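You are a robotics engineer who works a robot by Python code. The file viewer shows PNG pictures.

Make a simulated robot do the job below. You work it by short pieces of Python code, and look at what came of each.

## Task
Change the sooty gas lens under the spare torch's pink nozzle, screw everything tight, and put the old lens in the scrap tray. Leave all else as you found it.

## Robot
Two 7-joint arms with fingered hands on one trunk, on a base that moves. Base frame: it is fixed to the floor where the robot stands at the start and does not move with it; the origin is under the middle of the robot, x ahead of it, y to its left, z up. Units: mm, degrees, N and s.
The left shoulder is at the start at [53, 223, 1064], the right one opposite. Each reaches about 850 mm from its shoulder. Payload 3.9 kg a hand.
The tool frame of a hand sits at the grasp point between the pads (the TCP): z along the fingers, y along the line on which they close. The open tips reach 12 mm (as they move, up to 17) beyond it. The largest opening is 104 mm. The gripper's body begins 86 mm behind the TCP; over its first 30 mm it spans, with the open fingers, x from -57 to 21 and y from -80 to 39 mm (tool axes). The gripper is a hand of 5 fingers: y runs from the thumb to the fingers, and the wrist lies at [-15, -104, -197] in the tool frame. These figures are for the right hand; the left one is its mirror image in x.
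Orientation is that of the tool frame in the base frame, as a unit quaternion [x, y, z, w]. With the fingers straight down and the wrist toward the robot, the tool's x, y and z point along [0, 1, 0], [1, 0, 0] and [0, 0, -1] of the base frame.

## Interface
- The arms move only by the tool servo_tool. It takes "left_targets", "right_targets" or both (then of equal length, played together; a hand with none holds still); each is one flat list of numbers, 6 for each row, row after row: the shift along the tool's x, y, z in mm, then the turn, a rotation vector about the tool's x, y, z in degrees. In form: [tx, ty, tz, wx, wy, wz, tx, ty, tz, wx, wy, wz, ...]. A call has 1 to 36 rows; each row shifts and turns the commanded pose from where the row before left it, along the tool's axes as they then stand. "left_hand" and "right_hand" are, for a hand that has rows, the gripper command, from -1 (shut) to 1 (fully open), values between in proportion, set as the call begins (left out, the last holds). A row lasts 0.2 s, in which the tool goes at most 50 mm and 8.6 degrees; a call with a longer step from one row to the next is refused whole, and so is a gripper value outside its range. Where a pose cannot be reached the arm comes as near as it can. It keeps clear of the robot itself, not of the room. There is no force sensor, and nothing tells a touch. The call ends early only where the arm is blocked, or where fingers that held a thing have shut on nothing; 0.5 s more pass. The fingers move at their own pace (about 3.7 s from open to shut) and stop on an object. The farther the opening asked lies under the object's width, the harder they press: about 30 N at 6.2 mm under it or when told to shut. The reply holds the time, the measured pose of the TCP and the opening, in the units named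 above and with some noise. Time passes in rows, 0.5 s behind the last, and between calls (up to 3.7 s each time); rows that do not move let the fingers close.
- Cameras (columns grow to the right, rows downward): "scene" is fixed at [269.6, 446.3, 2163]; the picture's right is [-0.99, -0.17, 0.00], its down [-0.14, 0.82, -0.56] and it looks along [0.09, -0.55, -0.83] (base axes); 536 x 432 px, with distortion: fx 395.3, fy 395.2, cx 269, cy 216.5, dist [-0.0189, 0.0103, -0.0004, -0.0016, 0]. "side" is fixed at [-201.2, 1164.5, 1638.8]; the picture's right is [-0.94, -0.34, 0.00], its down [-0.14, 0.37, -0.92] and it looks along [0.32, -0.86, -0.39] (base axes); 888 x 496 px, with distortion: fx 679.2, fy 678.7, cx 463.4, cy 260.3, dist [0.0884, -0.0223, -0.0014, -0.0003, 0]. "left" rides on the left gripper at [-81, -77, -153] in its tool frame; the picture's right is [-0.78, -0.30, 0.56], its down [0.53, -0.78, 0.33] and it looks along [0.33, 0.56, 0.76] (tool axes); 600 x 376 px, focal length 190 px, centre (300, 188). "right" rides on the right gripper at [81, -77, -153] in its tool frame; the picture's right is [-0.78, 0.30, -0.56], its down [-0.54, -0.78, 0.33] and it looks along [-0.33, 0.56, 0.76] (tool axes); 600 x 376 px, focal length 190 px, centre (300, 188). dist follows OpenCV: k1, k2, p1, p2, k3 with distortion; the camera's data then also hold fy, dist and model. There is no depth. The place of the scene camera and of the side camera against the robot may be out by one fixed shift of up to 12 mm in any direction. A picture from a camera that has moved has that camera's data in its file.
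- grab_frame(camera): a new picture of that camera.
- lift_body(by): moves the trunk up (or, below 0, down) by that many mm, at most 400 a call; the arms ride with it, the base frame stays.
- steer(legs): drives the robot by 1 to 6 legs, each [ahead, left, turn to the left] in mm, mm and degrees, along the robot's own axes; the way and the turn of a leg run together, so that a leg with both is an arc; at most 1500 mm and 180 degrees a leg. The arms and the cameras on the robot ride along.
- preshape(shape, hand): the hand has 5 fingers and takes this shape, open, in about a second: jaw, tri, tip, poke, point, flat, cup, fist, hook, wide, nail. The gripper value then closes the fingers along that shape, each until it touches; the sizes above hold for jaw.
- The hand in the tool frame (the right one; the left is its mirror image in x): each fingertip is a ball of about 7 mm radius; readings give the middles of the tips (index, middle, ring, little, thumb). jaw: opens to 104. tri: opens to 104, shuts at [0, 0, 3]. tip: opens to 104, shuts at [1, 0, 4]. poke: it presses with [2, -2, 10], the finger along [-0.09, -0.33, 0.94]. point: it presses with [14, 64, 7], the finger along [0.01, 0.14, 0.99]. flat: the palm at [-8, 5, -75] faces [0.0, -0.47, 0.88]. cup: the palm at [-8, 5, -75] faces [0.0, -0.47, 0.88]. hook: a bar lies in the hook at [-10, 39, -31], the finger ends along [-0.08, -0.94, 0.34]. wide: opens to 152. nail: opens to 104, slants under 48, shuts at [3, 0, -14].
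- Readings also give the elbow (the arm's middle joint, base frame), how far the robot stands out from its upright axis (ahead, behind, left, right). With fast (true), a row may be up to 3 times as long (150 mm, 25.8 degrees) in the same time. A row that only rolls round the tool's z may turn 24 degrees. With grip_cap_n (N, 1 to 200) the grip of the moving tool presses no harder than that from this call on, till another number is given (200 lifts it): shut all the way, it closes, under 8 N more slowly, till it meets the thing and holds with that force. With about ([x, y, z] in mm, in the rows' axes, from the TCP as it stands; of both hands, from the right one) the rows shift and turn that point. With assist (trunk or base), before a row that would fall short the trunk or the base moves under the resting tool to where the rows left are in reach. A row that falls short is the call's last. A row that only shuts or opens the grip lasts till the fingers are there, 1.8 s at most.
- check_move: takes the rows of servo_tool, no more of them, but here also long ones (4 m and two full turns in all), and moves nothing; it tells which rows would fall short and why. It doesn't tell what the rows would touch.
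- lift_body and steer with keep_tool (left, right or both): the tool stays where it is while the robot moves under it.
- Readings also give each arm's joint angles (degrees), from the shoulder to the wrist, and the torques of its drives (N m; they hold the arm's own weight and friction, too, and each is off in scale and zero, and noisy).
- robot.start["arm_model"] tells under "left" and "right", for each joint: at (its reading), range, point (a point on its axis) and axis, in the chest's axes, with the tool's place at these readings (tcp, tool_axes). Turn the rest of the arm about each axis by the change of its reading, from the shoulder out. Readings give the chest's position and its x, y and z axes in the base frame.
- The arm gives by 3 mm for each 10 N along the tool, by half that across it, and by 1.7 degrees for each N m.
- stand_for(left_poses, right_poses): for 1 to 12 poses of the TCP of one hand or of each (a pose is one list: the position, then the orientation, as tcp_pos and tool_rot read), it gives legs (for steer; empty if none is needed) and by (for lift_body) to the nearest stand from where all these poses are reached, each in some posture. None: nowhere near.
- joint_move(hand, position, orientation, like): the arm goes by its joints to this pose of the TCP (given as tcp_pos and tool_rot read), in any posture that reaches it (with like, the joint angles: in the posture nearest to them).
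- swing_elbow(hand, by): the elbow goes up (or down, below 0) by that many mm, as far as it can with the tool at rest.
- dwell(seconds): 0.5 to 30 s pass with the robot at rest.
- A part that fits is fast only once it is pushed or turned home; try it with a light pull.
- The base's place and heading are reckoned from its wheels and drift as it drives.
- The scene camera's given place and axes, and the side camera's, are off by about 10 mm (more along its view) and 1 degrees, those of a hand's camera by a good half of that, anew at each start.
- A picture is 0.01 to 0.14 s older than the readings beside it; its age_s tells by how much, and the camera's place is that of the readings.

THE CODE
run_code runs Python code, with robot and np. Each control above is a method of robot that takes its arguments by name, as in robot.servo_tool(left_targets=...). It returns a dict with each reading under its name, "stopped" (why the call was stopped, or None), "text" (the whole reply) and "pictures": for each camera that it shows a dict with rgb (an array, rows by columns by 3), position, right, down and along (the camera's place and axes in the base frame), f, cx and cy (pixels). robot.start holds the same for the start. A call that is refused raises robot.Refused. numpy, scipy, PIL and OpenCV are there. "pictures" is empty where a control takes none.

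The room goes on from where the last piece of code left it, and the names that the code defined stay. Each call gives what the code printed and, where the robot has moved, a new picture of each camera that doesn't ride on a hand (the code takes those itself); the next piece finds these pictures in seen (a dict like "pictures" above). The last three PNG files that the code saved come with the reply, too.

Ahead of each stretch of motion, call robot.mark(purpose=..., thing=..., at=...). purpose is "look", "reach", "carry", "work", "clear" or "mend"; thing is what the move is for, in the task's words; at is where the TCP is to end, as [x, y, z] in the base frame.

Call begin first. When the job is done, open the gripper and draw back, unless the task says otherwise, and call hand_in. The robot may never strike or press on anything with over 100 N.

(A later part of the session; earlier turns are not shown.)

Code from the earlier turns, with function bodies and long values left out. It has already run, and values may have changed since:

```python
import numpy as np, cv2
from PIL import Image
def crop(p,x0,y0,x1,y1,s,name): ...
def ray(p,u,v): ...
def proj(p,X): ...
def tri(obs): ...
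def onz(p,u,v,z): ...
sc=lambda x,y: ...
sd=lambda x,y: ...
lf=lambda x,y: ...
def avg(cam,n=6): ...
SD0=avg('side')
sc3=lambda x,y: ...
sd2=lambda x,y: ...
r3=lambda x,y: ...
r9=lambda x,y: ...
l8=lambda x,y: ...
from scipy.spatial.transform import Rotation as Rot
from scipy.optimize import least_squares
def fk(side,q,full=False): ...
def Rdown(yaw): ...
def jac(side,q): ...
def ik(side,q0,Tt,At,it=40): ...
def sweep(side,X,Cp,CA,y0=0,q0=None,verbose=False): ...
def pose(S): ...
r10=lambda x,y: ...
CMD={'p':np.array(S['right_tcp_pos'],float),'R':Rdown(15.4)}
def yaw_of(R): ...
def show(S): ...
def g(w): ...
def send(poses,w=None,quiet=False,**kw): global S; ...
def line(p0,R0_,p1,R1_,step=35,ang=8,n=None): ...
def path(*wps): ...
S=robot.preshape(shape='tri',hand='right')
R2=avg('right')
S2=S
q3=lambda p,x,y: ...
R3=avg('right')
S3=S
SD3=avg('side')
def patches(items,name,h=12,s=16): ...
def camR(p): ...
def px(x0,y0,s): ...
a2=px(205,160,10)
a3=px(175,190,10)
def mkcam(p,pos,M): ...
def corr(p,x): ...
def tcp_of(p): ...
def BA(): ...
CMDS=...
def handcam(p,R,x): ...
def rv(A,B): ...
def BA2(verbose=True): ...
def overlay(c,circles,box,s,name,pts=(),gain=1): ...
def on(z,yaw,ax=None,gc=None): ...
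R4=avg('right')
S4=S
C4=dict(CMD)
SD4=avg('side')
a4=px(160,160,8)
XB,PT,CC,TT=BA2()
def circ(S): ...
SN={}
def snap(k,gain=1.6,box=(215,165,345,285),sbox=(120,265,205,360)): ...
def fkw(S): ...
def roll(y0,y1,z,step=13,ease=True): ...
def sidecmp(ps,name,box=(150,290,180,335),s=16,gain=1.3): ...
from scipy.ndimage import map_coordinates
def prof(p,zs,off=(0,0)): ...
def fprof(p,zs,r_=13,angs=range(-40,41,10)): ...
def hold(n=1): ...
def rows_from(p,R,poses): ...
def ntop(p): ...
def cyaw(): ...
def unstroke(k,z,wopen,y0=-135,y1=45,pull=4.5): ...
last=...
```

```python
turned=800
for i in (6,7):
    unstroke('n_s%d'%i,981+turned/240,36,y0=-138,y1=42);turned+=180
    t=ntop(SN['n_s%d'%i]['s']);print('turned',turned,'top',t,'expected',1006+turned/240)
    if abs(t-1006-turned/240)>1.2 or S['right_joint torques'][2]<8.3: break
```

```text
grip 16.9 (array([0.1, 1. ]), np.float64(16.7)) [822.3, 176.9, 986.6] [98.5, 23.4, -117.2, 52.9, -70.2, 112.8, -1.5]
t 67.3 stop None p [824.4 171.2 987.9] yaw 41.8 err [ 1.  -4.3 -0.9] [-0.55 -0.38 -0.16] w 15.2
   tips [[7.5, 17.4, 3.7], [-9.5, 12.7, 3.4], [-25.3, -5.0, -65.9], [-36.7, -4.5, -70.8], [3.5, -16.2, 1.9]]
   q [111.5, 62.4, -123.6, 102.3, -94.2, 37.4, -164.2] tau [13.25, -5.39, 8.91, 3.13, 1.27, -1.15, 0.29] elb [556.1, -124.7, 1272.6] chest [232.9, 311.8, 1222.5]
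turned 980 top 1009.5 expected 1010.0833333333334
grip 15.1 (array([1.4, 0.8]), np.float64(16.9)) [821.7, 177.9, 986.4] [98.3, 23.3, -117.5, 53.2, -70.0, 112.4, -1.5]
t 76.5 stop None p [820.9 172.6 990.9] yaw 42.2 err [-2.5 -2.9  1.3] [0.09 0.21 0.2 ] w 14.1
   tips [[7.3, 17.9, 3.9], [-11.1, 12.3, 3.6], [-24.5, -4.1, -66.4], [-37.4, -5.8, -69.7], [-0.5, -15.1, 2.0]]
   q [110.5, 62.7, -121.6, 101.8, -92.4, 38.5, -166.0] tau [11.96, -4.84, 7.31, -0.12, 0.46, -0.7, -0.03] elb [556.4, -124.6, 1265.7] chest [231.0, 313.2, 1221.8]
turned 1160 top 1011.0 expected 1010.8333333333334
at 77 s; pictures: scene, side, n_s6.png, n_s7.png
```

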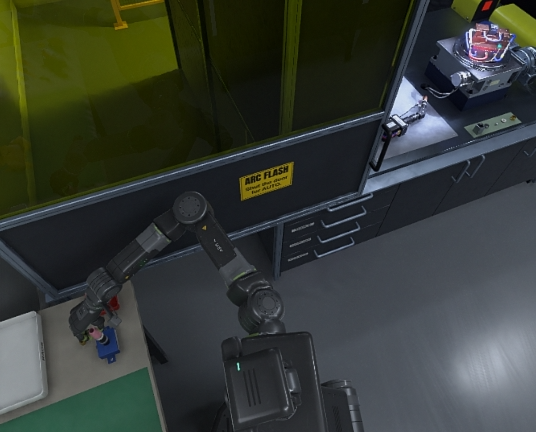

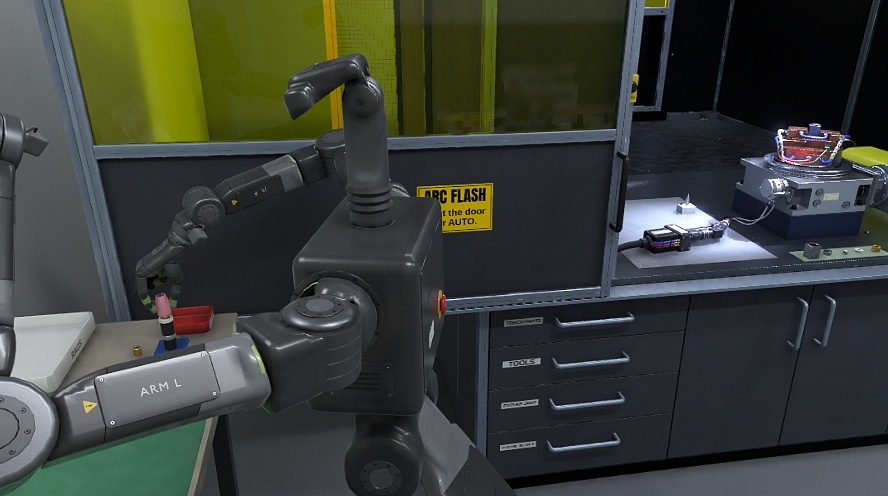

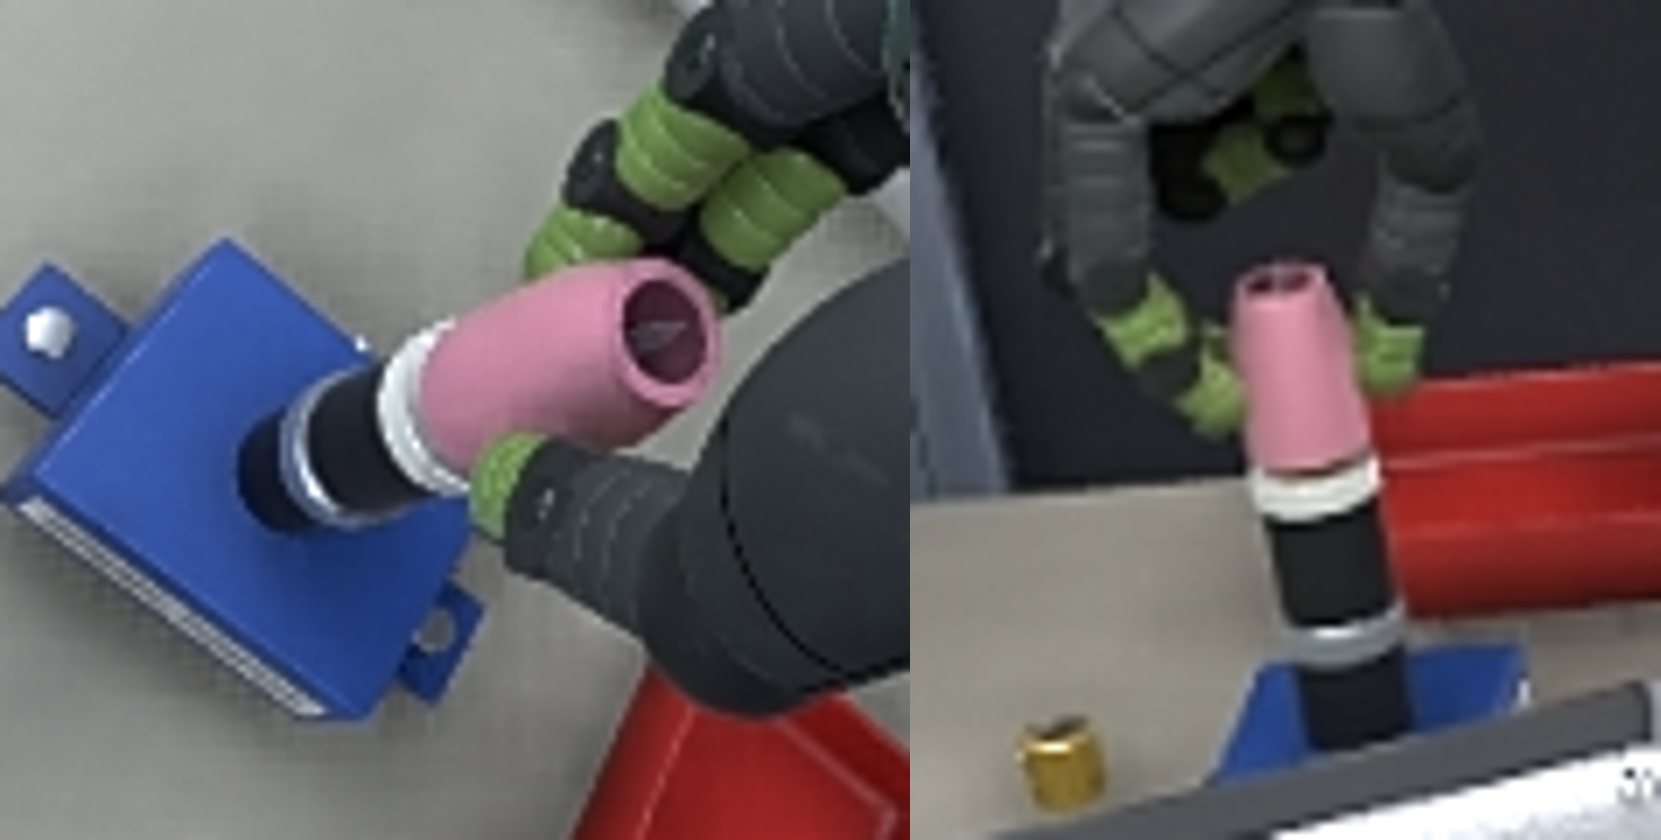

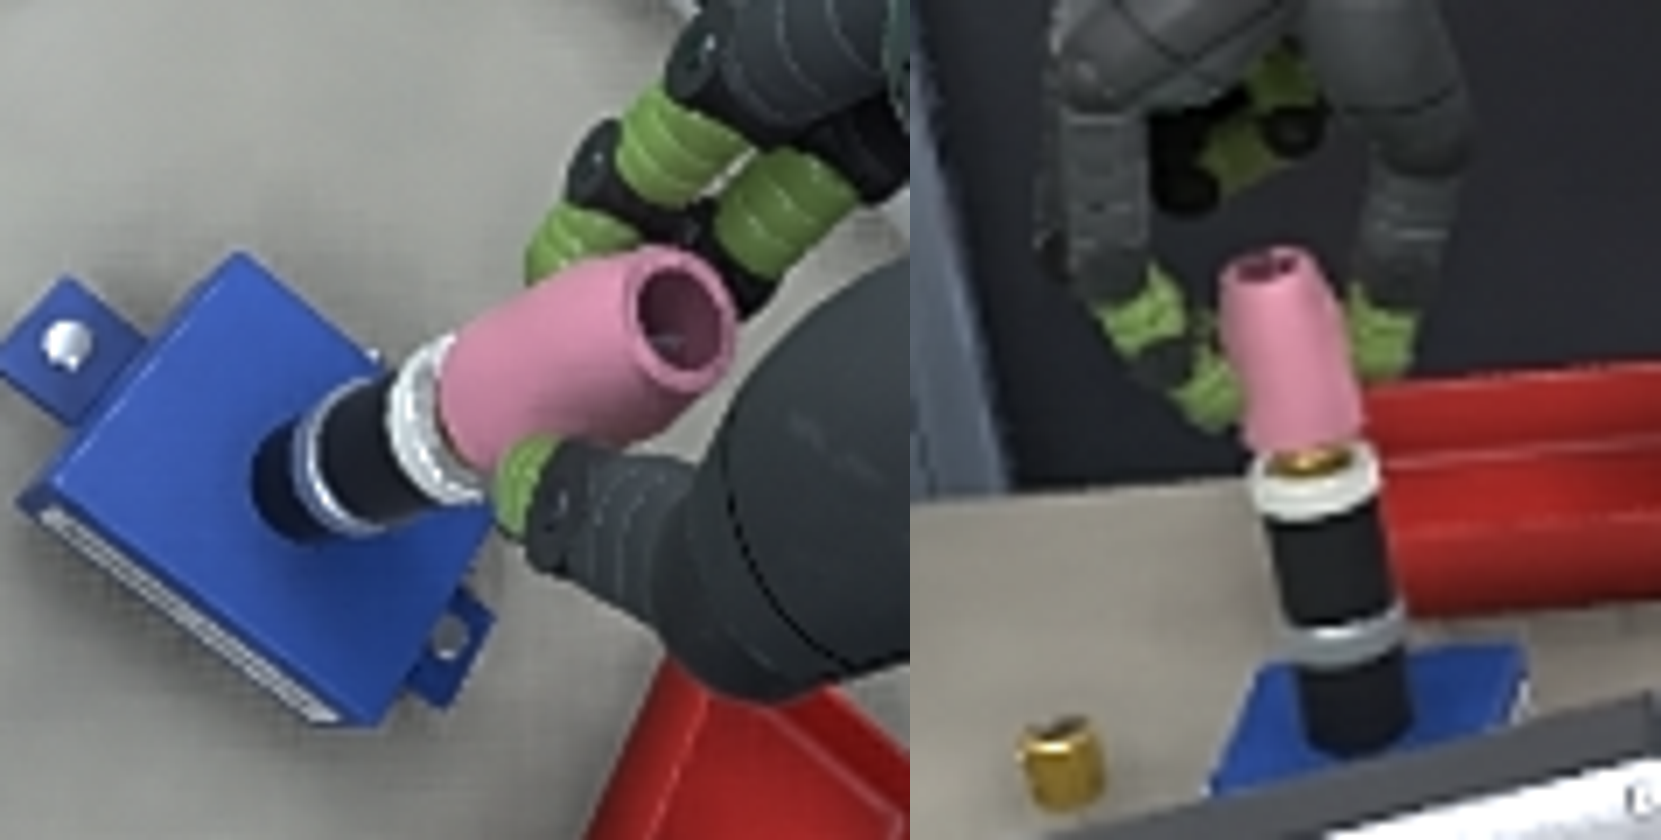

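```python
NZ=np.array([881.,284])
robot.mark(purpose='carry',thing='pink nozzle',at=[881,284,878])
send([on(z,42) for z in (993,999,1007,1017,1029,1042,1054)]);print(circ(S))
snap('n_up',sbox=(115,245,205,345))
crop(SN['n_up']['s'],145,262,185,335,14,'a.png')
print(proj(CC['SD'],[[881,284,860],[881,284,903]]))
```

```text
t 78.4 stop None p [ 821.7  172.8 1055.6] yaw 42.1 err [-1.7 -2.7  1.6] [0.14 0.31 0.1 ] w 14.1
   tips [[7.1, 18.2, 3.6], [-10.1, 13.1, 3.9], [-24.5, -4.1, -66.4], [-37.4, -5.8, -69.7], [-2.4, -13.4, 2.4]]
   q [116.2, 63.8, -116.9, 102.0, -86.6, 47.7, -168.8] tau [11.84, -4.1, 7.55, -2.03, -0.01, -0.65, -0.09] elb [547.0, -129.4, 1281.6] chest [230.6, 313.6, 1221.8]
(array([2.4, 2.4]), np.float64(16.5))
[[109.24390126 380.15090064]
 [105.26052735 361.85667004]]
at 78 s; pictures: scene, side, n_up.png, a.png
```

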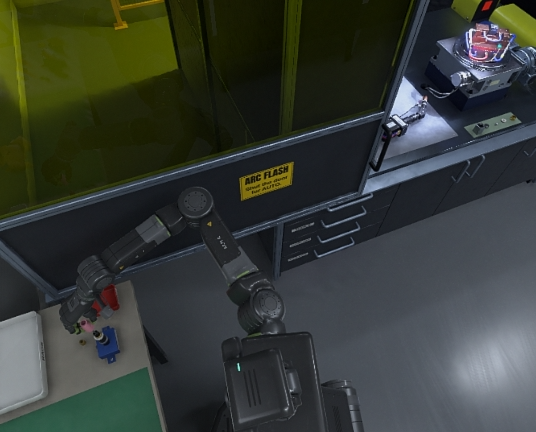

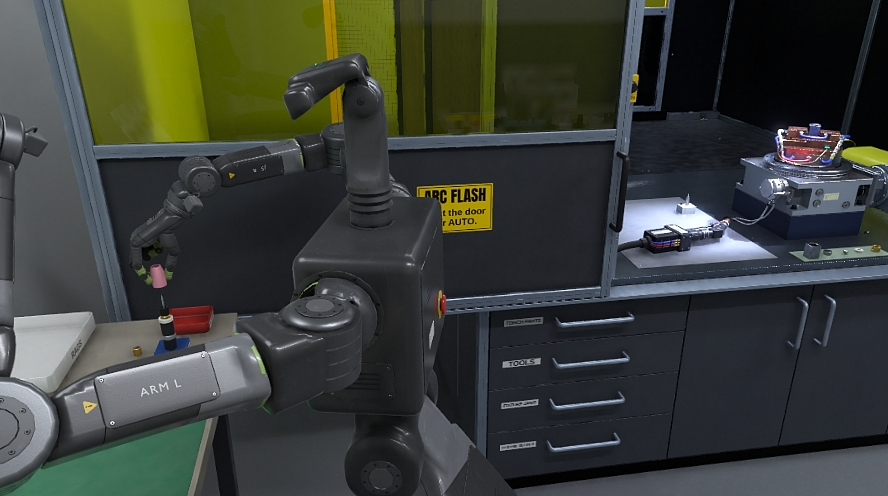

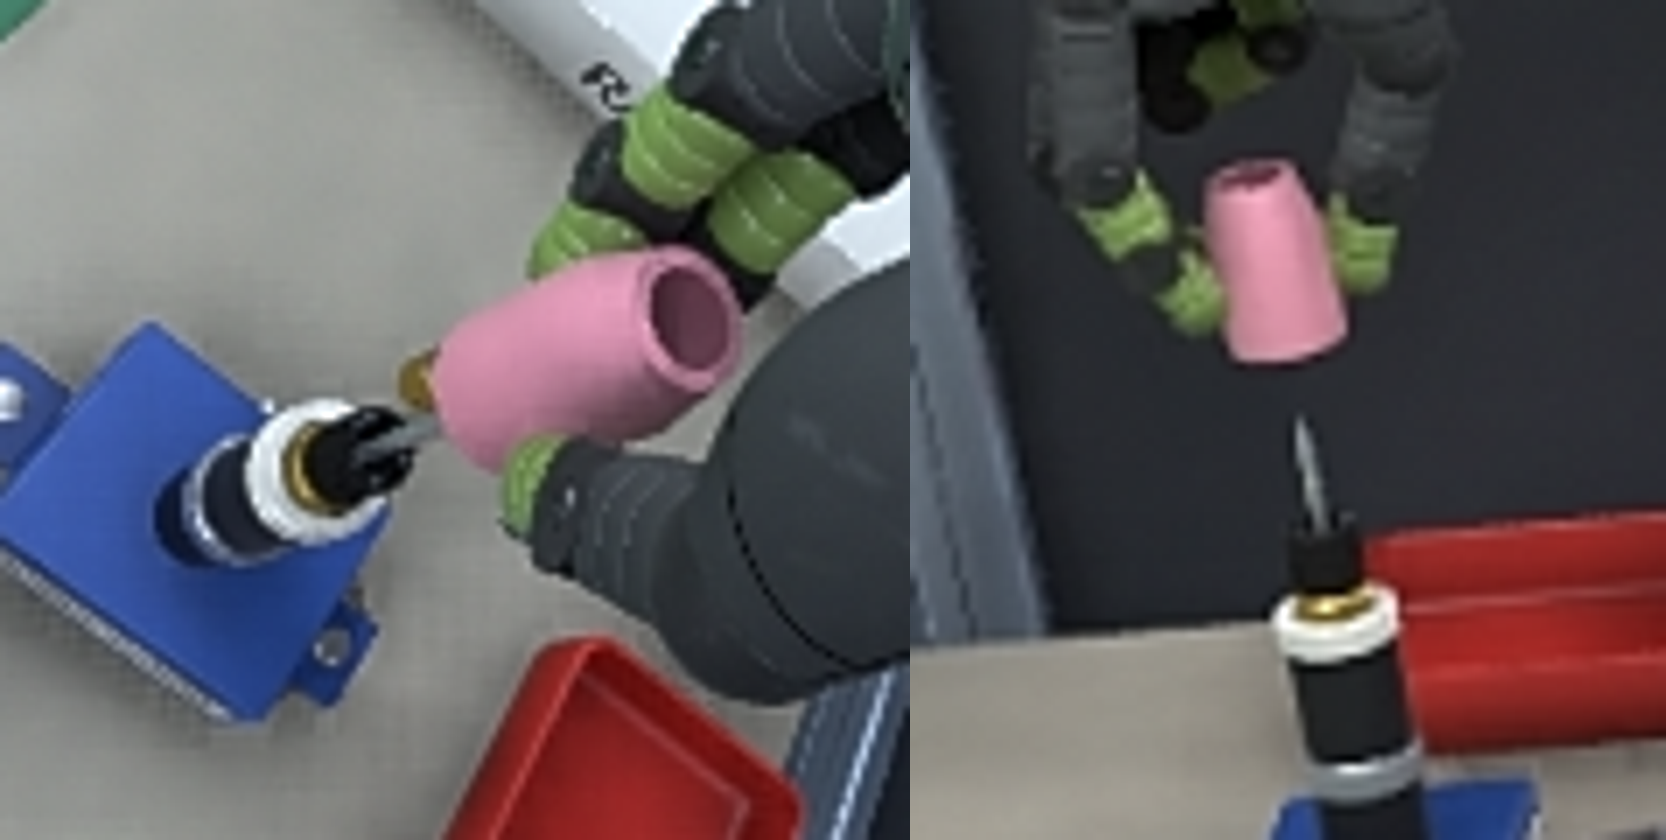

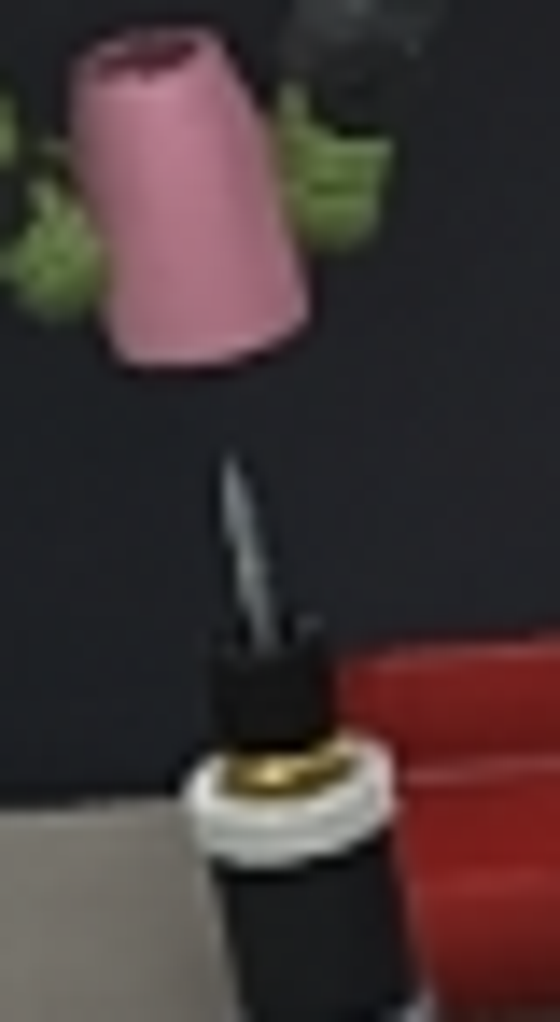

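```python
from scipy.spatial import ConvexHull
from scipy import ndimage as ndi
def subcontour(F,thr,mask=None):
    pts=[];G=F-thr
    m=(G[:,:-1]*G[:,1:]<0)
    if mask is not None: m&=mask[:,:-1]&mask[:,1:]
    v,u=np.nonzero(m);pts.append(np.c_[u+G[v,u]/(G[v,u]-G[v,u+1]),v])
    m=(G[:-1]*G[1:]<0)
    if mask is not None: m&=mask[:-1]&mask[1:]
    v,u=np.nonzero(m);pts.append(np.c_[u,v+G[v,u]/(G[v,u]-G[v+1,u])])
    return np.vstack(pts)
def edgepts(rgb,fg,bg,F,d=3):
    # half-way crossing of F between eroded fg and bg regions
    fi=ndi.binary_erosion(fg);bi=ndi.binary_erosion(bg)
    df,If=ndi.distance_transform_edt(~fi,return_indices=True);db,Ib=ndi.distance_transform_edt(~bi,return_indices=True)
    a=F[If[0],If[1]];b=F[Ib[0],Ib[1]]
    if F.ndim==3: al=((F-b)*(a-b)).sum(-1)/(((a-b)**2).sum(-1)+1e-6);con=np.linalg.norm(a-b,axis=-1)
    else: al=(F-b)/(a-b+1e-6);con=np.abs(a-b)
    return subcontour(al,.5,(df<=d)&(db<=d)&(con>12))
def sdist(pts,poly):
    h=ConvexHull(poly);return (pts@h.equations[:,:2].T+h.equations[:,2]).max(1)
def blockpts(rgb):
    r_,g_,b_=np.moveaxis(rgb,-1,0)
    blue=(b_>1.7*r_)&(b_>g_*1.35)&(b_>22);lab,n=ndi.label(blue);sz=ndi.sum(blue,lab,range(1,n+1))
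    grey=(np.abs(r_-b_)<.2*r_)&(np.abs(r_-g_)<.12*r_)&(r_>36)
    return edgepts(rgb,blue,grey,rgb@[.3,.59,.11])
def box3(u0,u1,v0,v1,z0,z1): return np.array([[u,v,z] for u in (u0,u1) for v in (v0,v1) for z in (z0,z1)],float)
def pj(c,X):
    X=np.atleast_2d(X)-c['position'];z=X@c['along'];return np.c_[X@c['right']/z*c['f']+c['cx'],X@c['down']/z*c['f']+c['cy']]
def blockres(c,pts,B):
    x,y,z,th,a,b,h,lw,ll,lh=B;Rz=Rot.from_euler('z',th,degrees=True).as_matrix()
    return np.min([sdist(pts,pj(c,bx@Rz.T+[x,y,z])) for bx in (box3(-a,a,-b,b,0,h),box3(-lw,lw,-ll,ll,0,lh))],0)
BL=np.array([822.6,175.1,859.3,32.3,30,40,29,12,65,4])
SN['R3']=dict(h=R3,S=S3,C=dict(p=CMDS['R3'][0],R=CMDS['R3'][1]),s=SD3);SN['R4']=dict(h=R4,S=S4,C=C4,s=SD4);SN['R2']=dict(h=R2,S=S2,C=dict(p=CMDS['R2'][0],R=CMDS['R2'][1]))
def prior(k):
    pm,Rm=pose(SN[k]['S']);pk,Rk=tcp_of(SN[k]['h']);return (pm+pk)/2,Rot.from_rotvec(np.radians(rv(Rm,Rk))/2).as_matrix()@Rk
def dpose(T,d): return T[0]+d[:3],Rot.from_rotvec(np.radians(d[3:6])).as_matrix()@T[1]
def locate(k,verbose=True):
    T0=prior(k);pts=blockpts(SN[k]['h']['rgb']);pts=pts[np.abs(blockres(handcam(*T0,XB),pts,BL))<4]
    f=lambda d:np.r_[blockres(handcam(*dpose(T0,d),XB),pts,BL)/.6,d[:3]/1,d[3:]/.12]
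    s=least_squares(f,np.zeros(6),loss='soft_l1',f_scale=.7);T=dpose(T0,s.x);SN[k]['T']=T;SN[k]['bp']=pts[np.abs(s.fun[:-6])<1.5]
    c=handcam(*T,XB);c['rgb']=SN[k]['h']['rgb'];SN[k]['cam']=c
    if verbose: print(k,len(pts),'med %.2f'%(np.median(np.abs(s.fun[:-6]))*.6),'d',s.x.round(2),'true-cmd',(T[0]-SN[k]['C']['p']).round(1),'axis in tool',(T[1].T@(np.r_[BL[:2],T[0][2]]-T[0]))[:2].round(1),circ(SN[k]['S'])[0])
    return T
for k in SN: locate(k)
```

```text
n_grip 255 med 0.25 d [3.22 0.41 5.21 0.3  0.03 0.23] true-cmd [ 1.2 -0.9  7.6] axis in tool [-1.9  0.6] [-1.1 -0.8]
n_s1 261 med 0.56 d [-6.47 -0.49 11.56 -0.    0.   -0.82] true-cmd [-6.4 -0.2 13.2] axis in tool [-3.3  4.6] [ 0.1 -1.2]
n_b1 249 med 0.26 d [3.37 1.04 6.85 0.68 0.02 0.26] true-cmd [ 1.2 -0.1  8.3] axis in tool [-1.5  1.3] [-0.3  0.4]
n_s2 253 med 0.46 d [-6.700e+00 -1.900e-01  1.138e+01 -1.000e-02  3.000e-02 -1.230e+00] true-cmd [-7.6 -0.9 12.2] axis in tool [-3.4  5.9] [ 0.4 -0.2]
n_p2 260 med 0.47 d [-6.600e+00 -1.300e-01  1.104e+01 -1.000e-02  2.000e-02 -1.080e+00] true-cmd [-7.7 -0.7  9.2] axis in tool [-3.6  5.9] [0.8 0.3]
n_s3 271 med 0.46 d [-5.990e+00 -6.200e-01  1.231e+01  1.000e-02  2.000e-02 -9.100e-01] true-cmd [-6.1 -2.5 10.1] axis in tool [-1.2  5.5] [1.2 0.1]
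n_s4 269 med 0.51 d [-6.75 -0.76 13.28  0.04  0.05 -0.77] true-cmd [-8.6 -1.6 11.7] axis in tool [-3.4  7.1] [0.5 1. ]
n_s5 223 med 0.31 d [-3.68  0.82  5.66 -0.48 -0.1   0.02] true-cmd [-4.2 -0.3  3. ] axis in tool [-2.4  2.3] [-0.3  0.4]
n_s6 247 med 0.56 d [-4.12  0.25  7.42 -0.06 -0.05 -0.19] true-cmd [-3.1 -3.6  5.5] axis in tool [0.8 3.8] [2.9 0.9]
n_s7 298 med 0.71 d [-6.100e+00 -5.000e-01  1.268e+01 -3.000e-02 -1.000e-02 -1.420e+00] true-cmd [-8.6 -2.8 13.6] axis in tool [-3.2  7.5] [2.2 1.7]
n_up 239 med 0.52 d [-6.74 -1.01 15.93 -0.04  0.02 -0.56] true-cmd [-8.9 -3.7 17.1] axis in tool [-3.   8.3] [2.4 2.4]
R3 233 med 0.19 d [2.78 1.03 6.83 0.08 0.01 0.39] true-cmd [2.3 3.  8.5] axis in tool [-8.3  9.1] [ 2.3 -0.2]
R4 258 med 0.24 d [2.14 0.07 5.63 0.18 0.03 0.22] true-cmd [ 1.1 -0.6  7.4] axis in tool [-1.5 -0.9] [0.1 0.7]
R2 182 med 0.15 d [-0.08  3.44  8.62  0.01  0.    0.11] true-cmd [-1.   2.2 10.3] axis in tool [-18.7  40.8] [ 2.3 -0.2]
at 78 s; pictures: none, as the robot has not moved
```

```python
def blockpts(rgb,c=None):
    r_,g_,b_=np.moveaxis(rgb,-1,0)
    blue=(b_>1.7*r_)&(b_>g_*1.35)&(b_>22)
    grey=(np.abs(r_-b_)<.2*r_)&(np.abs(r_-g_)<.12*r_)&(r_>30)
    F=(b_-r_)/(b_+r_+10)
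    pts=edgepts(rgb,blue,grey,rgb@[.3,.59,.11])
    Rz=Rot.from_euler('z',BL[3],degrees=True).as_matrix()
    ok=np.abs(blockres(c,pts,BL))<3.5
    if (Rz.T@(c['position']-BL[:3]))[0]<-30: ok&=sdist(pts,pj(c,box3(-31,-29,-38,38,0,29)@Rz.T+BL[:3]))>3
    ok&=sdist(pts,pj(c,box3(-14,14,-14,14,29,150)@Rz.T+BL[:3]))>1
    return pts[ok]
def drawpts(k,pts,name,box=(180,165,345,295),s=8,gain=1.6):
    x0,y0,x1,y1=box;rgb=SN[k]['h']['rgb'] if isinstance(k,str) else k
    im=np.array(Image.fromarray(np.clip(rgb[y0:y1,x0:x1]*gain,0,255).astype(np.uint8)).resize(((x1-x0)*s,(y1-y0)*s),Image.BICUBIC))
    for P_,col in zip(pts,((255,255,0),(0,255,255),(255,0,0))):
        for u,v in (P_+.5-[x0,y0])*s: cv2.circle(im,(int(u),int(v)),1,col,-1)
    if name: Image.fromarray(im).save(name)
    return im
KS=['R2','R3','R4','n_grip','n_b1','n_s1','n_s2','n_s3','n_s4','n_s5','n_s6','n_up']
BP={k:blockpts(SN[k]['h']['rgb'],handcam(*prior(k),XB)) for k in KS}
def holefit(k):
    rgb=SN[k]['h']['rgb'];c=handcam(*prior(k),XB);u0,v0=pj(c,np.array([*BL[:2],1007.5]))[0];out=[]
    for it in range(2):
        out=[]
        for a in np.radians(np.arange(0,360,10)):
            rr=np.arange(1.5,13,.1)*(170/np.linalg.norm(c['position']-[*BL[:2],1007]));v=map_coordinates(rgb@[.3,.59,.11],[v0+rr*np.sin(a),u0+rr*np.cos(a)],order=3)
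            gq=np.gradient(v);gq[:25]=0;gq[80:]=0;i=gq.argmax();out.append([u0+rr[i]*np.cos(a),v0+rr[i]*np.sin(a)])
        out=np.array(out);aa=np.linspace(0,2*np.pi,60,endpoint=False)
        def f(x):
            e=pj(c,np.array([*BL[:2],1007.5])+x[2]*np.c_[np.cos(aa),np.sin(aa),0*aa]);return sdist(out,e-pj(c,np.array([*BL[:2],1007.5]))+x[:2])
        s=least_squares(f,[u0,v0,6.5],loss='cauchy',f_scale=.3);u0,v0=s.x[:2]
    return s.x
HO={k:holefit(k) for k in KS if k!='n_up'}
print({k:v.round(2).tolist() for k,v in HO.items()}); print(a2(632,608),a3(1086,352),a4(1216,456))
TURN={'R2':0,'R3':0,'R4':0,'n_grip':0,'n_b1':155,'n_s1':155,'n_s2':310,'n_s3':465,'n_s4':620,'n_s5':800,'n_s6':980}
PR={k:prior(k) for k in KS}
def res(x):
    B=x[6:16];r=[(x[:3]-XB[:3])/1.5,(x[3:6]-XB[3:6])/.2,(B-BL)/[2,2,2,1,2,2,1.5,2,3,1],[(x[16]-1006)/1.5,(x[16]-B[2]-146.8)/1.,x[17]/.4]]
    for i,k in enumerate(KS):
        d=x[18+6*i:24+6*i];T=dpose(PR[k],d);c=handcam(*T,x)
        r+=[(blockres(c,BP[k][::2],B)-x[17])/.7,d[:3]/.8,d[3:]/.12]
        if k in HO: r.append((pj(c,np.array([*B[:2],x[16]+TURN[k]/240]))[0]-HO[k][:2])/.2)
        if k.startswith('n_s') or k=='n_grip': r.append(((T[0]+T[1]@np.r_[circ(SN[k]['S'])[0],3])[:2]-B[:2])/.8)
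    return np.concatenate(r)
s=least_squares(res,np.r_[XB[:6],BL,1006,0,np.zeros(6*len(KS))],loss='soft_l1',x_scale='jac',max_nfev=25)
print(s.x[:6].round(2),s.x[6:18].round(2));print(s.x[18:].reshape(-1,6).round(2));JS=s
drawpts('n_s4',[BP['n_s4'],HO['n_s4'][None,:2]],'a.png');drawpts('R4',[BP['R4'],HO['R4'][None,:2]],'b.png')
```

```text
{'R2': [267.7, 220.54, 6.65], 'R3': [283.12, 224.87, 6.57], 'R4': [312.57, 216.43, 7.92], 'n_grip': [311.82, 214.94, 6.75], 'n_b1': [313.3, 213.95, 7.81], 'n_s1': [312.63, 214.86, 6.77], 'n_s2': [312.59, 213.92, 6.8], 'n_s3': [310.59, 213.18, 6.82], 'n_s4': [312.0, 213.41, 6.78], 'n_s5': [312.72, 213.41, 6.74], 'n_s6': [309.49, 211.91, 6.86]}
(267.7, 220.3) (283.1, 224.7) (311.5, 216.5)
[ 1.82  2.32 -1.19 -0.32  0.04  0.13] [8.22340e+02 1.75060e+02 8.59390e+02 3.20300e+01 2.88900e+01 3.94300e+01
 3.00900e+01 1.17300e+01 6.15500e+01 4.16000e+00 1.00619e+03 1.40000e-01]
[[ 0.34 -0.08  0.31  0.03 -0.03  0.01]
 [-0.08 -0.03  0.2  -0.    0.02  0.  ]
 [-0.17 -0.9  -0.57 -0.03  0.29 -0.03]
 [ 0.34 -0.07 -0.44 -0.02  0.01 -0.  ]
 [ 0.56  0.5  -0.27  0.17  0.2  -0.02]
 [-0.3  -0.18  0.16  0.01  0.05  0.  ]
 [-0.21  0.21 -0.09 -0.01  0.05  0.04]
 [ 0.36 -0.24  0.31  0.04 -0.04 -0.  ]
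 [ 0.18 -0.11  0.2   0.02  0.04  0.  ]
 [-0.74  0.13  0.12 -0.02  0.06  0.01]
 [-0.14  0.45  0.18  0.04  0.06  0.01]
 [-0.14  0.15 -0.31  0.   -0.   -0.01]]
at 78 s; pictures: a.png, b.png
```

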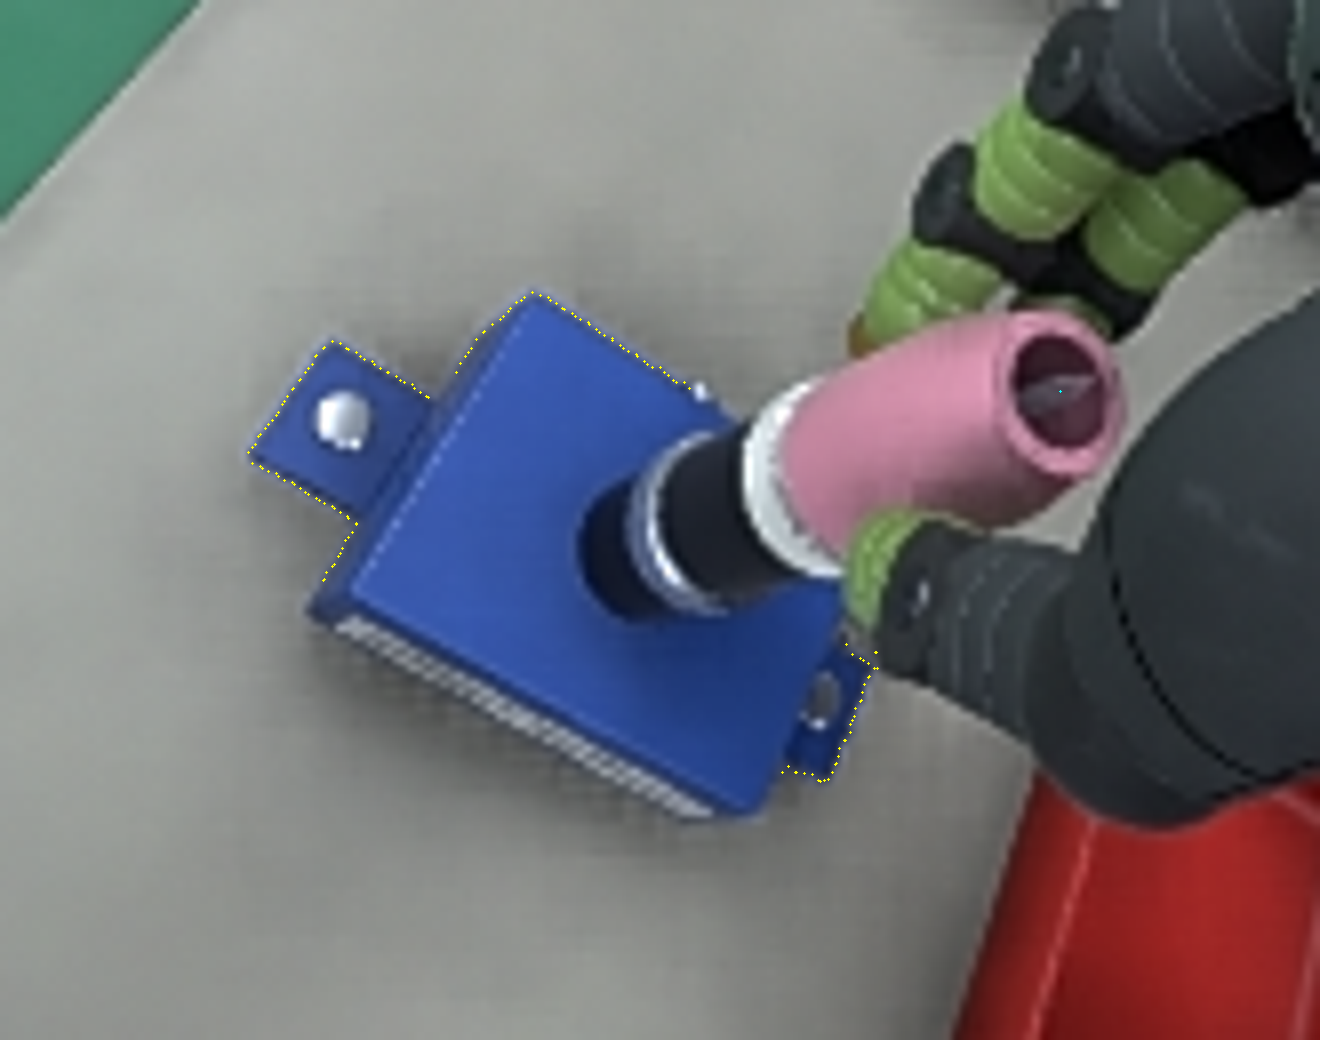

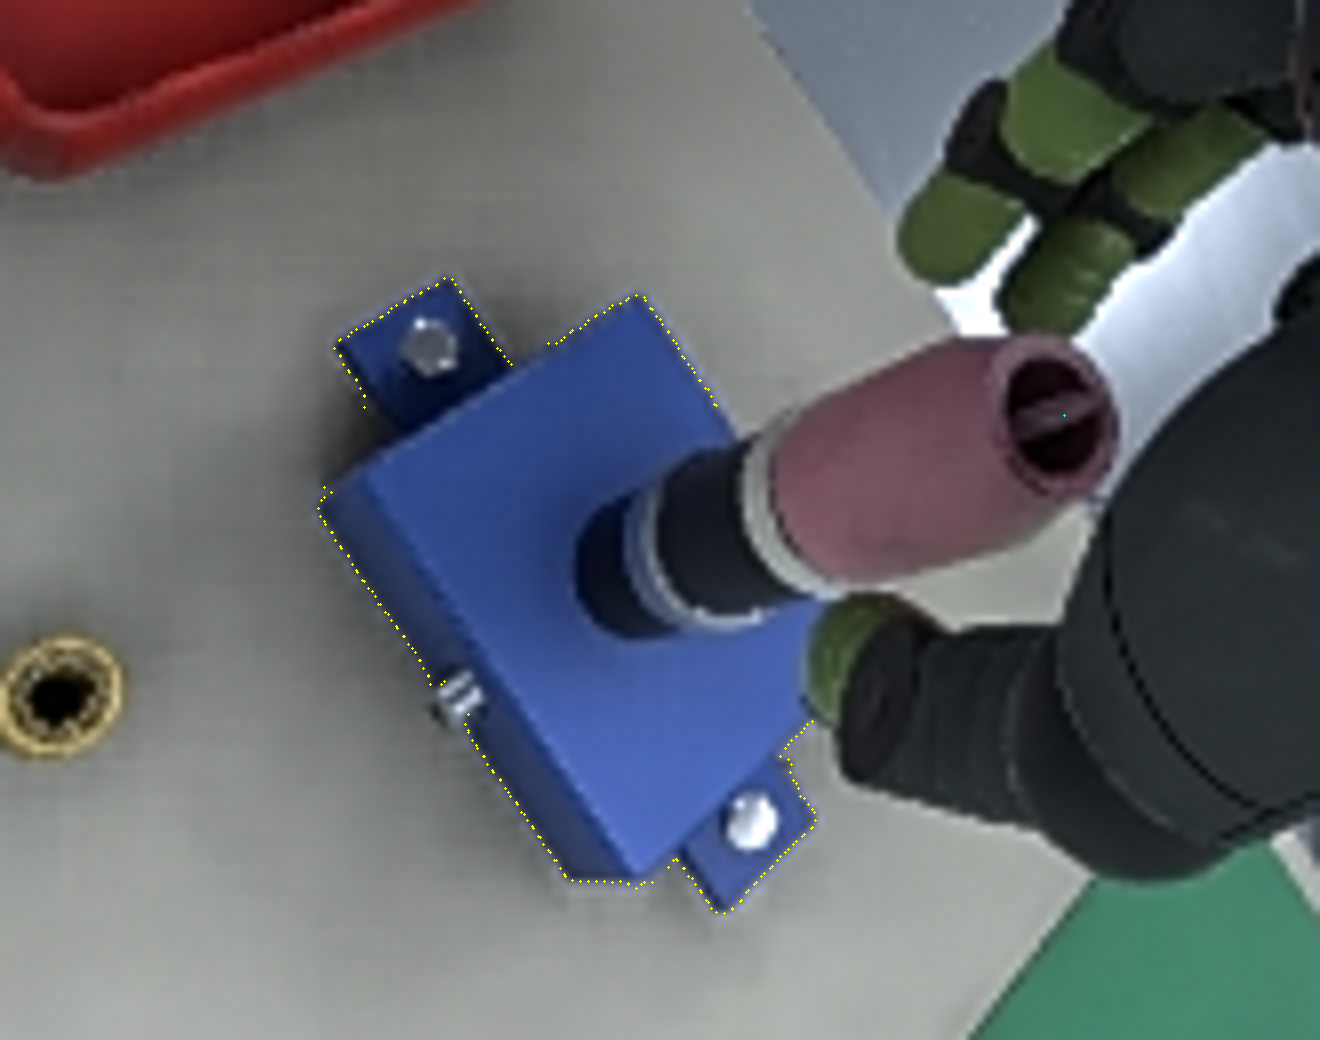

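```python
XB=XB.copy();XB[:6]=JS.x[:6];BL=JS.x[6:16].copy();EB=JS.x[17];TA=BL[:2].copy()
SDC=dict(CC['SD']);SDC['position']=SDC['position']+np.r_[TA,1006.2]-PT['noz']
def locate(k,verbose=True):
    T0=prior(k);pts=blockpts(SN[k]['h']['rgb'],handcam(*T0,XB))
    f=lambda d:np.r_[(blockres(handcam(*dpose(T0,d),XB),pts,BL)-EB)/.8,d[:3]/.6,d[3:]/.08]
    s=least_squares(f,np.zeros(6),loss='soft_l1',f_scale=.7) if len(pts)>20 else None
    d=s.x if s else np.zeros(6);T=dpose(T0,d);SN[k]['T']=T
    c=handcam(*T,XB);c['rgb']=SN[k]['h']['rgb'];SN[k]['cam']=c
    if verbose: print(k,len(pts),'d',d.round(2),'true',T[0].round(1),'true-cmd',(T[0]-SN[k]['C']['p']).round(1),'axis in tool',(T[1].T@(np.r_[TA,T[0][2]]-T[0]))[:2].round(1),circ(SN[k]['S'])[0])
    return T
aa=np.linspace(0,2*np.pi,48,endpoint=False)
def body(B,t,prof_):
    R=Rot.from_rotvec(np.radians([-t[1],t[0],0])).as_matrix()   # t: lean of the top toward +x,+y in degrees
    return [np.array(B)+np.c_[r_*np.cos(aa),r_*np.sin(aa),h+0*aa]@R.T for h,r_ in prof_]
NP=[(0,13),(28,13),(43,9.3)]
def pinkpts(rgb,box):
    r_,g_,b_=np.moveaxis(rgb,-1,0)
    pink=(r_>1.3*g_)&(b_>1.08*g_)&(r_<2*g_)&(r_>40);m=np.zeros_like(pink);x0,y0,x1,y1=box;m[y0:y1,x0:x1]=1;pink&=m
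    lab,n=ndi.label(pink);pink=ndi.binary_fill_holes(ndi.binary_closing(lab==1+np.argmax(ndi.sum(pink,lab,range(1,n+1)))))
    green=(g_>1.12*r_)&(g_>1.4*b_)
    pts=edgepts(rgb,pink,~pink,rgb)
    dg=ndi.distance_transform_edt(~green);return pts[map_coordinates(dg,[pts[:,1],pts[:,0]],order=1)>2.5]
def fitnoz(k,B0,name='a.png',side=True,free=False):
    T=locate(k);c=SN[k]['cam'];cs_=dict(SDC);cs_['rgb']=SN[k]['s']['rgb'];cams=[c]+([cs_] if side else []);P_=[];bx=[]
    for cc in cams:
        uv=proj(cc,np.vstack(body(B0,(0,0),NP)));b=(int(uv[:,0].min())-8,int(uv[:,1].min())-8,int(uv[:,0].max())+9,int(uv[:,1].max())+9);bx.append(b);P_.append(pinkpts(cc['rgb'],b))
    pr=lambda x:[(0,x[5]),(x[6],x[5]),(x[7],x[8])] if free else NP
    f=lambda x:np.concatenate([sdist(p_,proj(cc,np.vstack(body(x[:3],x[3:5],pr(x))))) for cc,p_ in zip(cams,P_)]+[(x[:3]-B0)/10,x[3:5]/20])
    s=least_squares(f,np.r_[B0,0,0,[13,28,43,9.3] if free else []],loss='soft_l1',f_scale=.3);s=least_squares(f,s.x,loss='cauchy',f_scale=.3);x=s.x
    print(' nozzle base',x[:3].round(1),'lean',x[3:].round(1),'in tool',(T[1].T@(x[:3]-T[0])).round(1),'med',np.median(np.abs(s.fun)).round(2))
    ims=[drawpts(cc['rgb'],[p_,proj(cc,np.vstack(body(x[:3],x[3:5],pr(x)+[(pr(x)[-1][0],6.8)])))],None,b,12,1.4) for cc,p_,b in zip(cams,P_,bx)]
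    H=max(i.shape[0] for i in ims);Image.fromarray(np.hstack([np.pad(i,((0,H-i.shape[0]),(0,0),(0,0))) for i in ims])).save(name)
    return x
for k in ('R3','n_s1','n_s4','n_s6'): fitnoz(k,np.r_[TA,963+TURN[k]/240],free=True)
fitnoz('n_up',np.r_[TA,1036])
cl=[([*TA,963],14),([*TA,966],9),([*TA,966],8),([*TA,983],8)]
cs_=dict(SDC);cs_['rgb']=SN['n_up']['s']['rgb']
overlay(cs_,cl,(150,290,182,330),22,'b.png',pts=[[*TA,1014]],gain=2.5);overlay(SN['n_up']['cam'],cl,(240,210,290,250),22,'c.png',gain=1.5)
```

```text
R3 223 d [-0.14  0.05  0.36  0.01  0.02  0.01] true [ 831.3  178.  1052. ] true-cmd [-0.7  2.   2. ] axis in tool [-6.4  7. ] [ 2.3 -0.2]
 nozzle base [822.  175.1 963.1] lean [ 1.6 -0.7 12.5 24.7 41.  10. ] in tool [-7.   6.7 89. ] med 0.27
n_s1 169 d [-0.34 -0.14  0.04 -0.01  0.01  0.  ] true [823.1 175.6 982.6] true-cmd [-0.3  0.1  1.6] axis in tool [-0.1 -0.9] [ 0.1 -1.2]
 nozzle base [821.1 176.  962.6] lean [ 1.9 -1.4 11.1 36.2 43.6  9.6] in tool [ 1.5 -1.4 20. ] med 0.43
n_s4 164 d [ 0.06 -0.06 -0.04 -0.   -0.   -0.01] true [821.6 174.6 985.7] true-cmd [-1.8 -0.9 -1.6] axis in tool [-0.   0.9] [0.5 1. ]
 nozzle base [818.7 177.7 966.1] lean [ 3.3 -2.3  9.5 20.5 41.7 10.1] in tool [ 4.1 -0.5 19.7] med 0.5
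n_s6 174 d [-0.15  0.49 -0.17  0.01 -0.    0.  ] true [824.3 172.2 986.8] true-cmd [ 0.9 -3.3 -2.1] axis in tool [3.4 0.5] [2.9 0.9]
 nozzle base [820.3 176.5 967.5] lean [ 1.6 -1.4 10.9 39.  43.7  9. ] in tool [ 6.1 -0.  19.2] med 0.28
n_up 141 d [-0.16  0.14 -0.01  0.    0.   -0.  ] true [ 821.   173.  1055.2] true-cmd [-2.4 -2.5  1.2] axis in tool [0.7 2.4] [2.4 2.4]
 nozzle base [ 820.7  175.7 1036.8] lean [3.2 0.9] in tool [ 2.2  1.7 18.4] med 0.28
at 78 s; pictures: a.png, b.png, c.png
```

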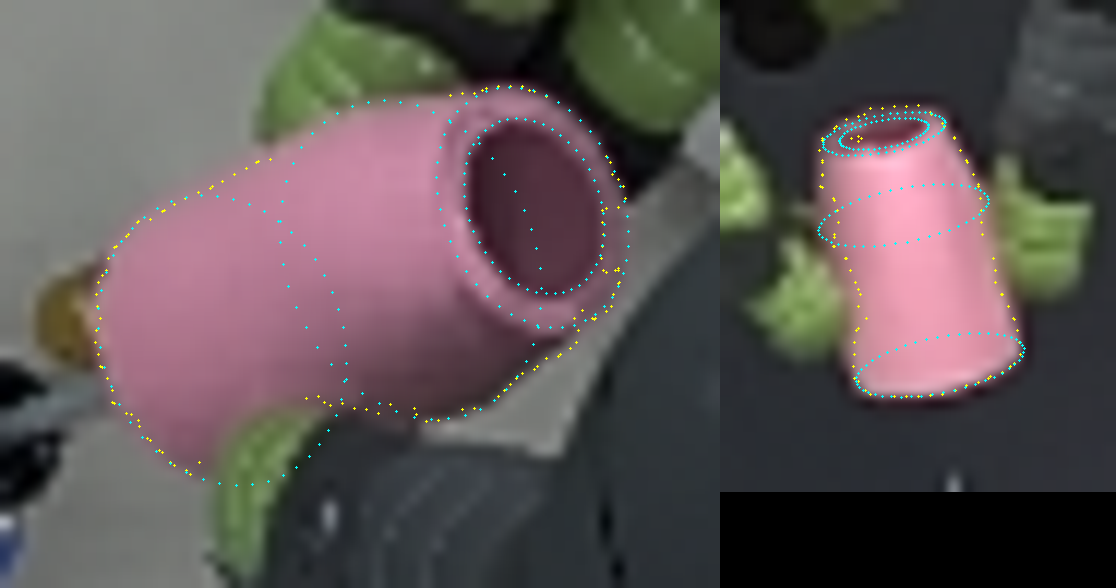

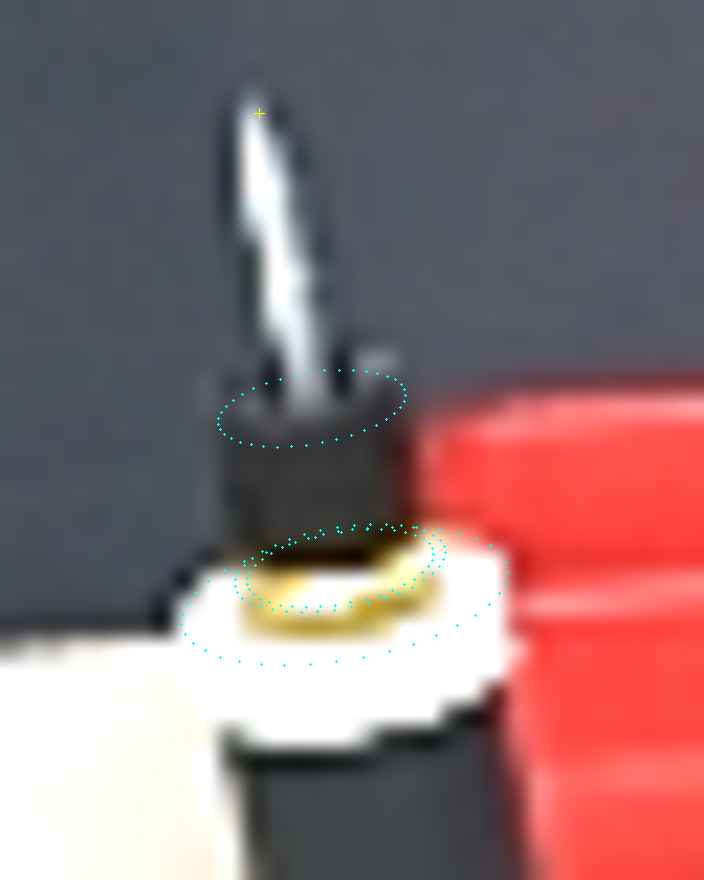

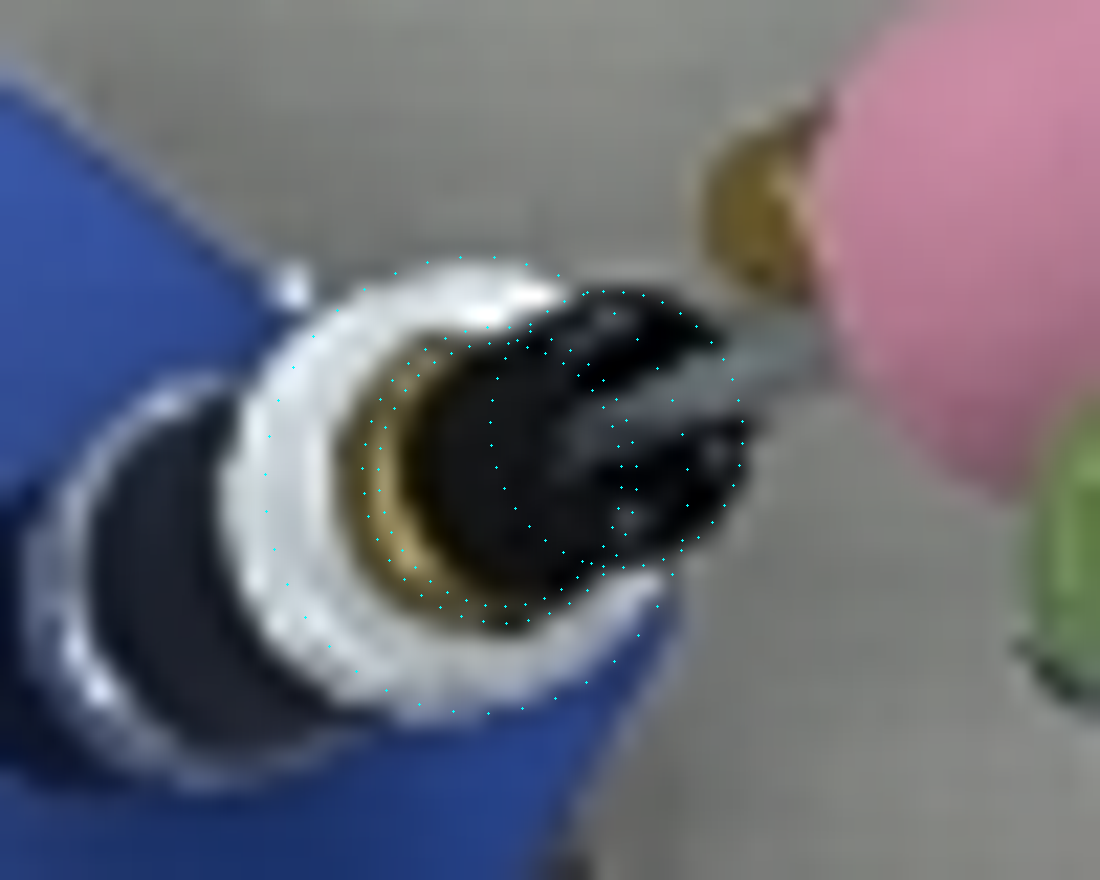

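```python
NZ=np.array([886.,275])
def bez(ctrl,y0,y1,n,ease=True,yspan=(0,1)):
    from math import comb
    C=np.array(ctrl,float);m=len(C)-1;out=[]
    for i in range(1,n+1):
        t=i/n;s=(.5*t+.5*(3*t*t-2*t**3)) if ease else t
        p=sum(comb(m,j)*s**j*(1-s)**(m-j)*C[j] for j in range(m+1))
        out.append((p,Rdown(y0+(y1-y0)*np.clip((t-yspan[0])/(yspan[1]-yspan[0]),0,1))))
    return out
def pr_(ps): print([(p.round().astype(int).tolist(),round(yaw_of(R))) for p,R in ps])
ps=bez([CMD['p'],[*NZ,1065],[*NZ,1020],[*NZ,890]],42,-50,11)+[on(881,-50,NZ),on(877,-50,NZ)]
pr_(ps);print(robot.check_move(right_targets=rows_from(CMD['p'],CMD['R'],ps))['text'])
robot.mark(purpose='carry',thing='pink nozzle',at=[886,275,877])
send(ps);snap('n_down',sbox=(70,290,185,395));locate('n_down')
```

```text
[([834, 192, 1055], 34), ([845, 210, 1055], 25), ([857, 229, 1052], 17), ([867, 245, 1045], 9), ([875, 258, 1033], 0), ([881, 266, 1015], -8), ([884, 271, 992], -17), ([885, 274, 966], -25), ([886, 275, 938], -33), ([886, 275, 911], -42), ([886, 275, 890], -50), ([886, 275, 881], -50), ([886, 275, 877], -50)]
every row is in reach
right fingertips at the last pose, as now bent (base frame): [[901.0, 265.0, 874.0], [885.0, 258.0, 874.0], [863.0, 261.0, 944.0], [853.0, 255.0, 948.0], [874.0, 284.0, 876.0]]
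t 81.4 stop None p [884.2 275.1 878.9] yaw -49.9 err [-1.8  0.1  1.9] [-0.08  0.22  0.13] w 14.8
   tips [[6.2, 17.3, 3.3], [-8.0, 13.1, 2.9], [-24.5, -4.1, -66.4], [-37.4, -5.8, -69.7], [-2.0, -15.2, 1.5]]
   q [92.2, 15.9, -123.2, 65.3, -108.7, 78.2, -57.3] tau [17.38, -0.22, 4.32, -2.85, -0.61, 0.41, -0.14] elb [652.9, 123.1, 1217.8] chest [231.0, 314.6, 1221.7]
n_down 81 d [-0.13  1.18 -0.34  0.01 -0.01 -0.02] true [884.6 276.5 878.6] true-cmd [-1.4  1.5  1.6] axis in tool [-113.    37.5] [3.4 0.7]
at 81 s; pictures: scene, side, n_down.png
```

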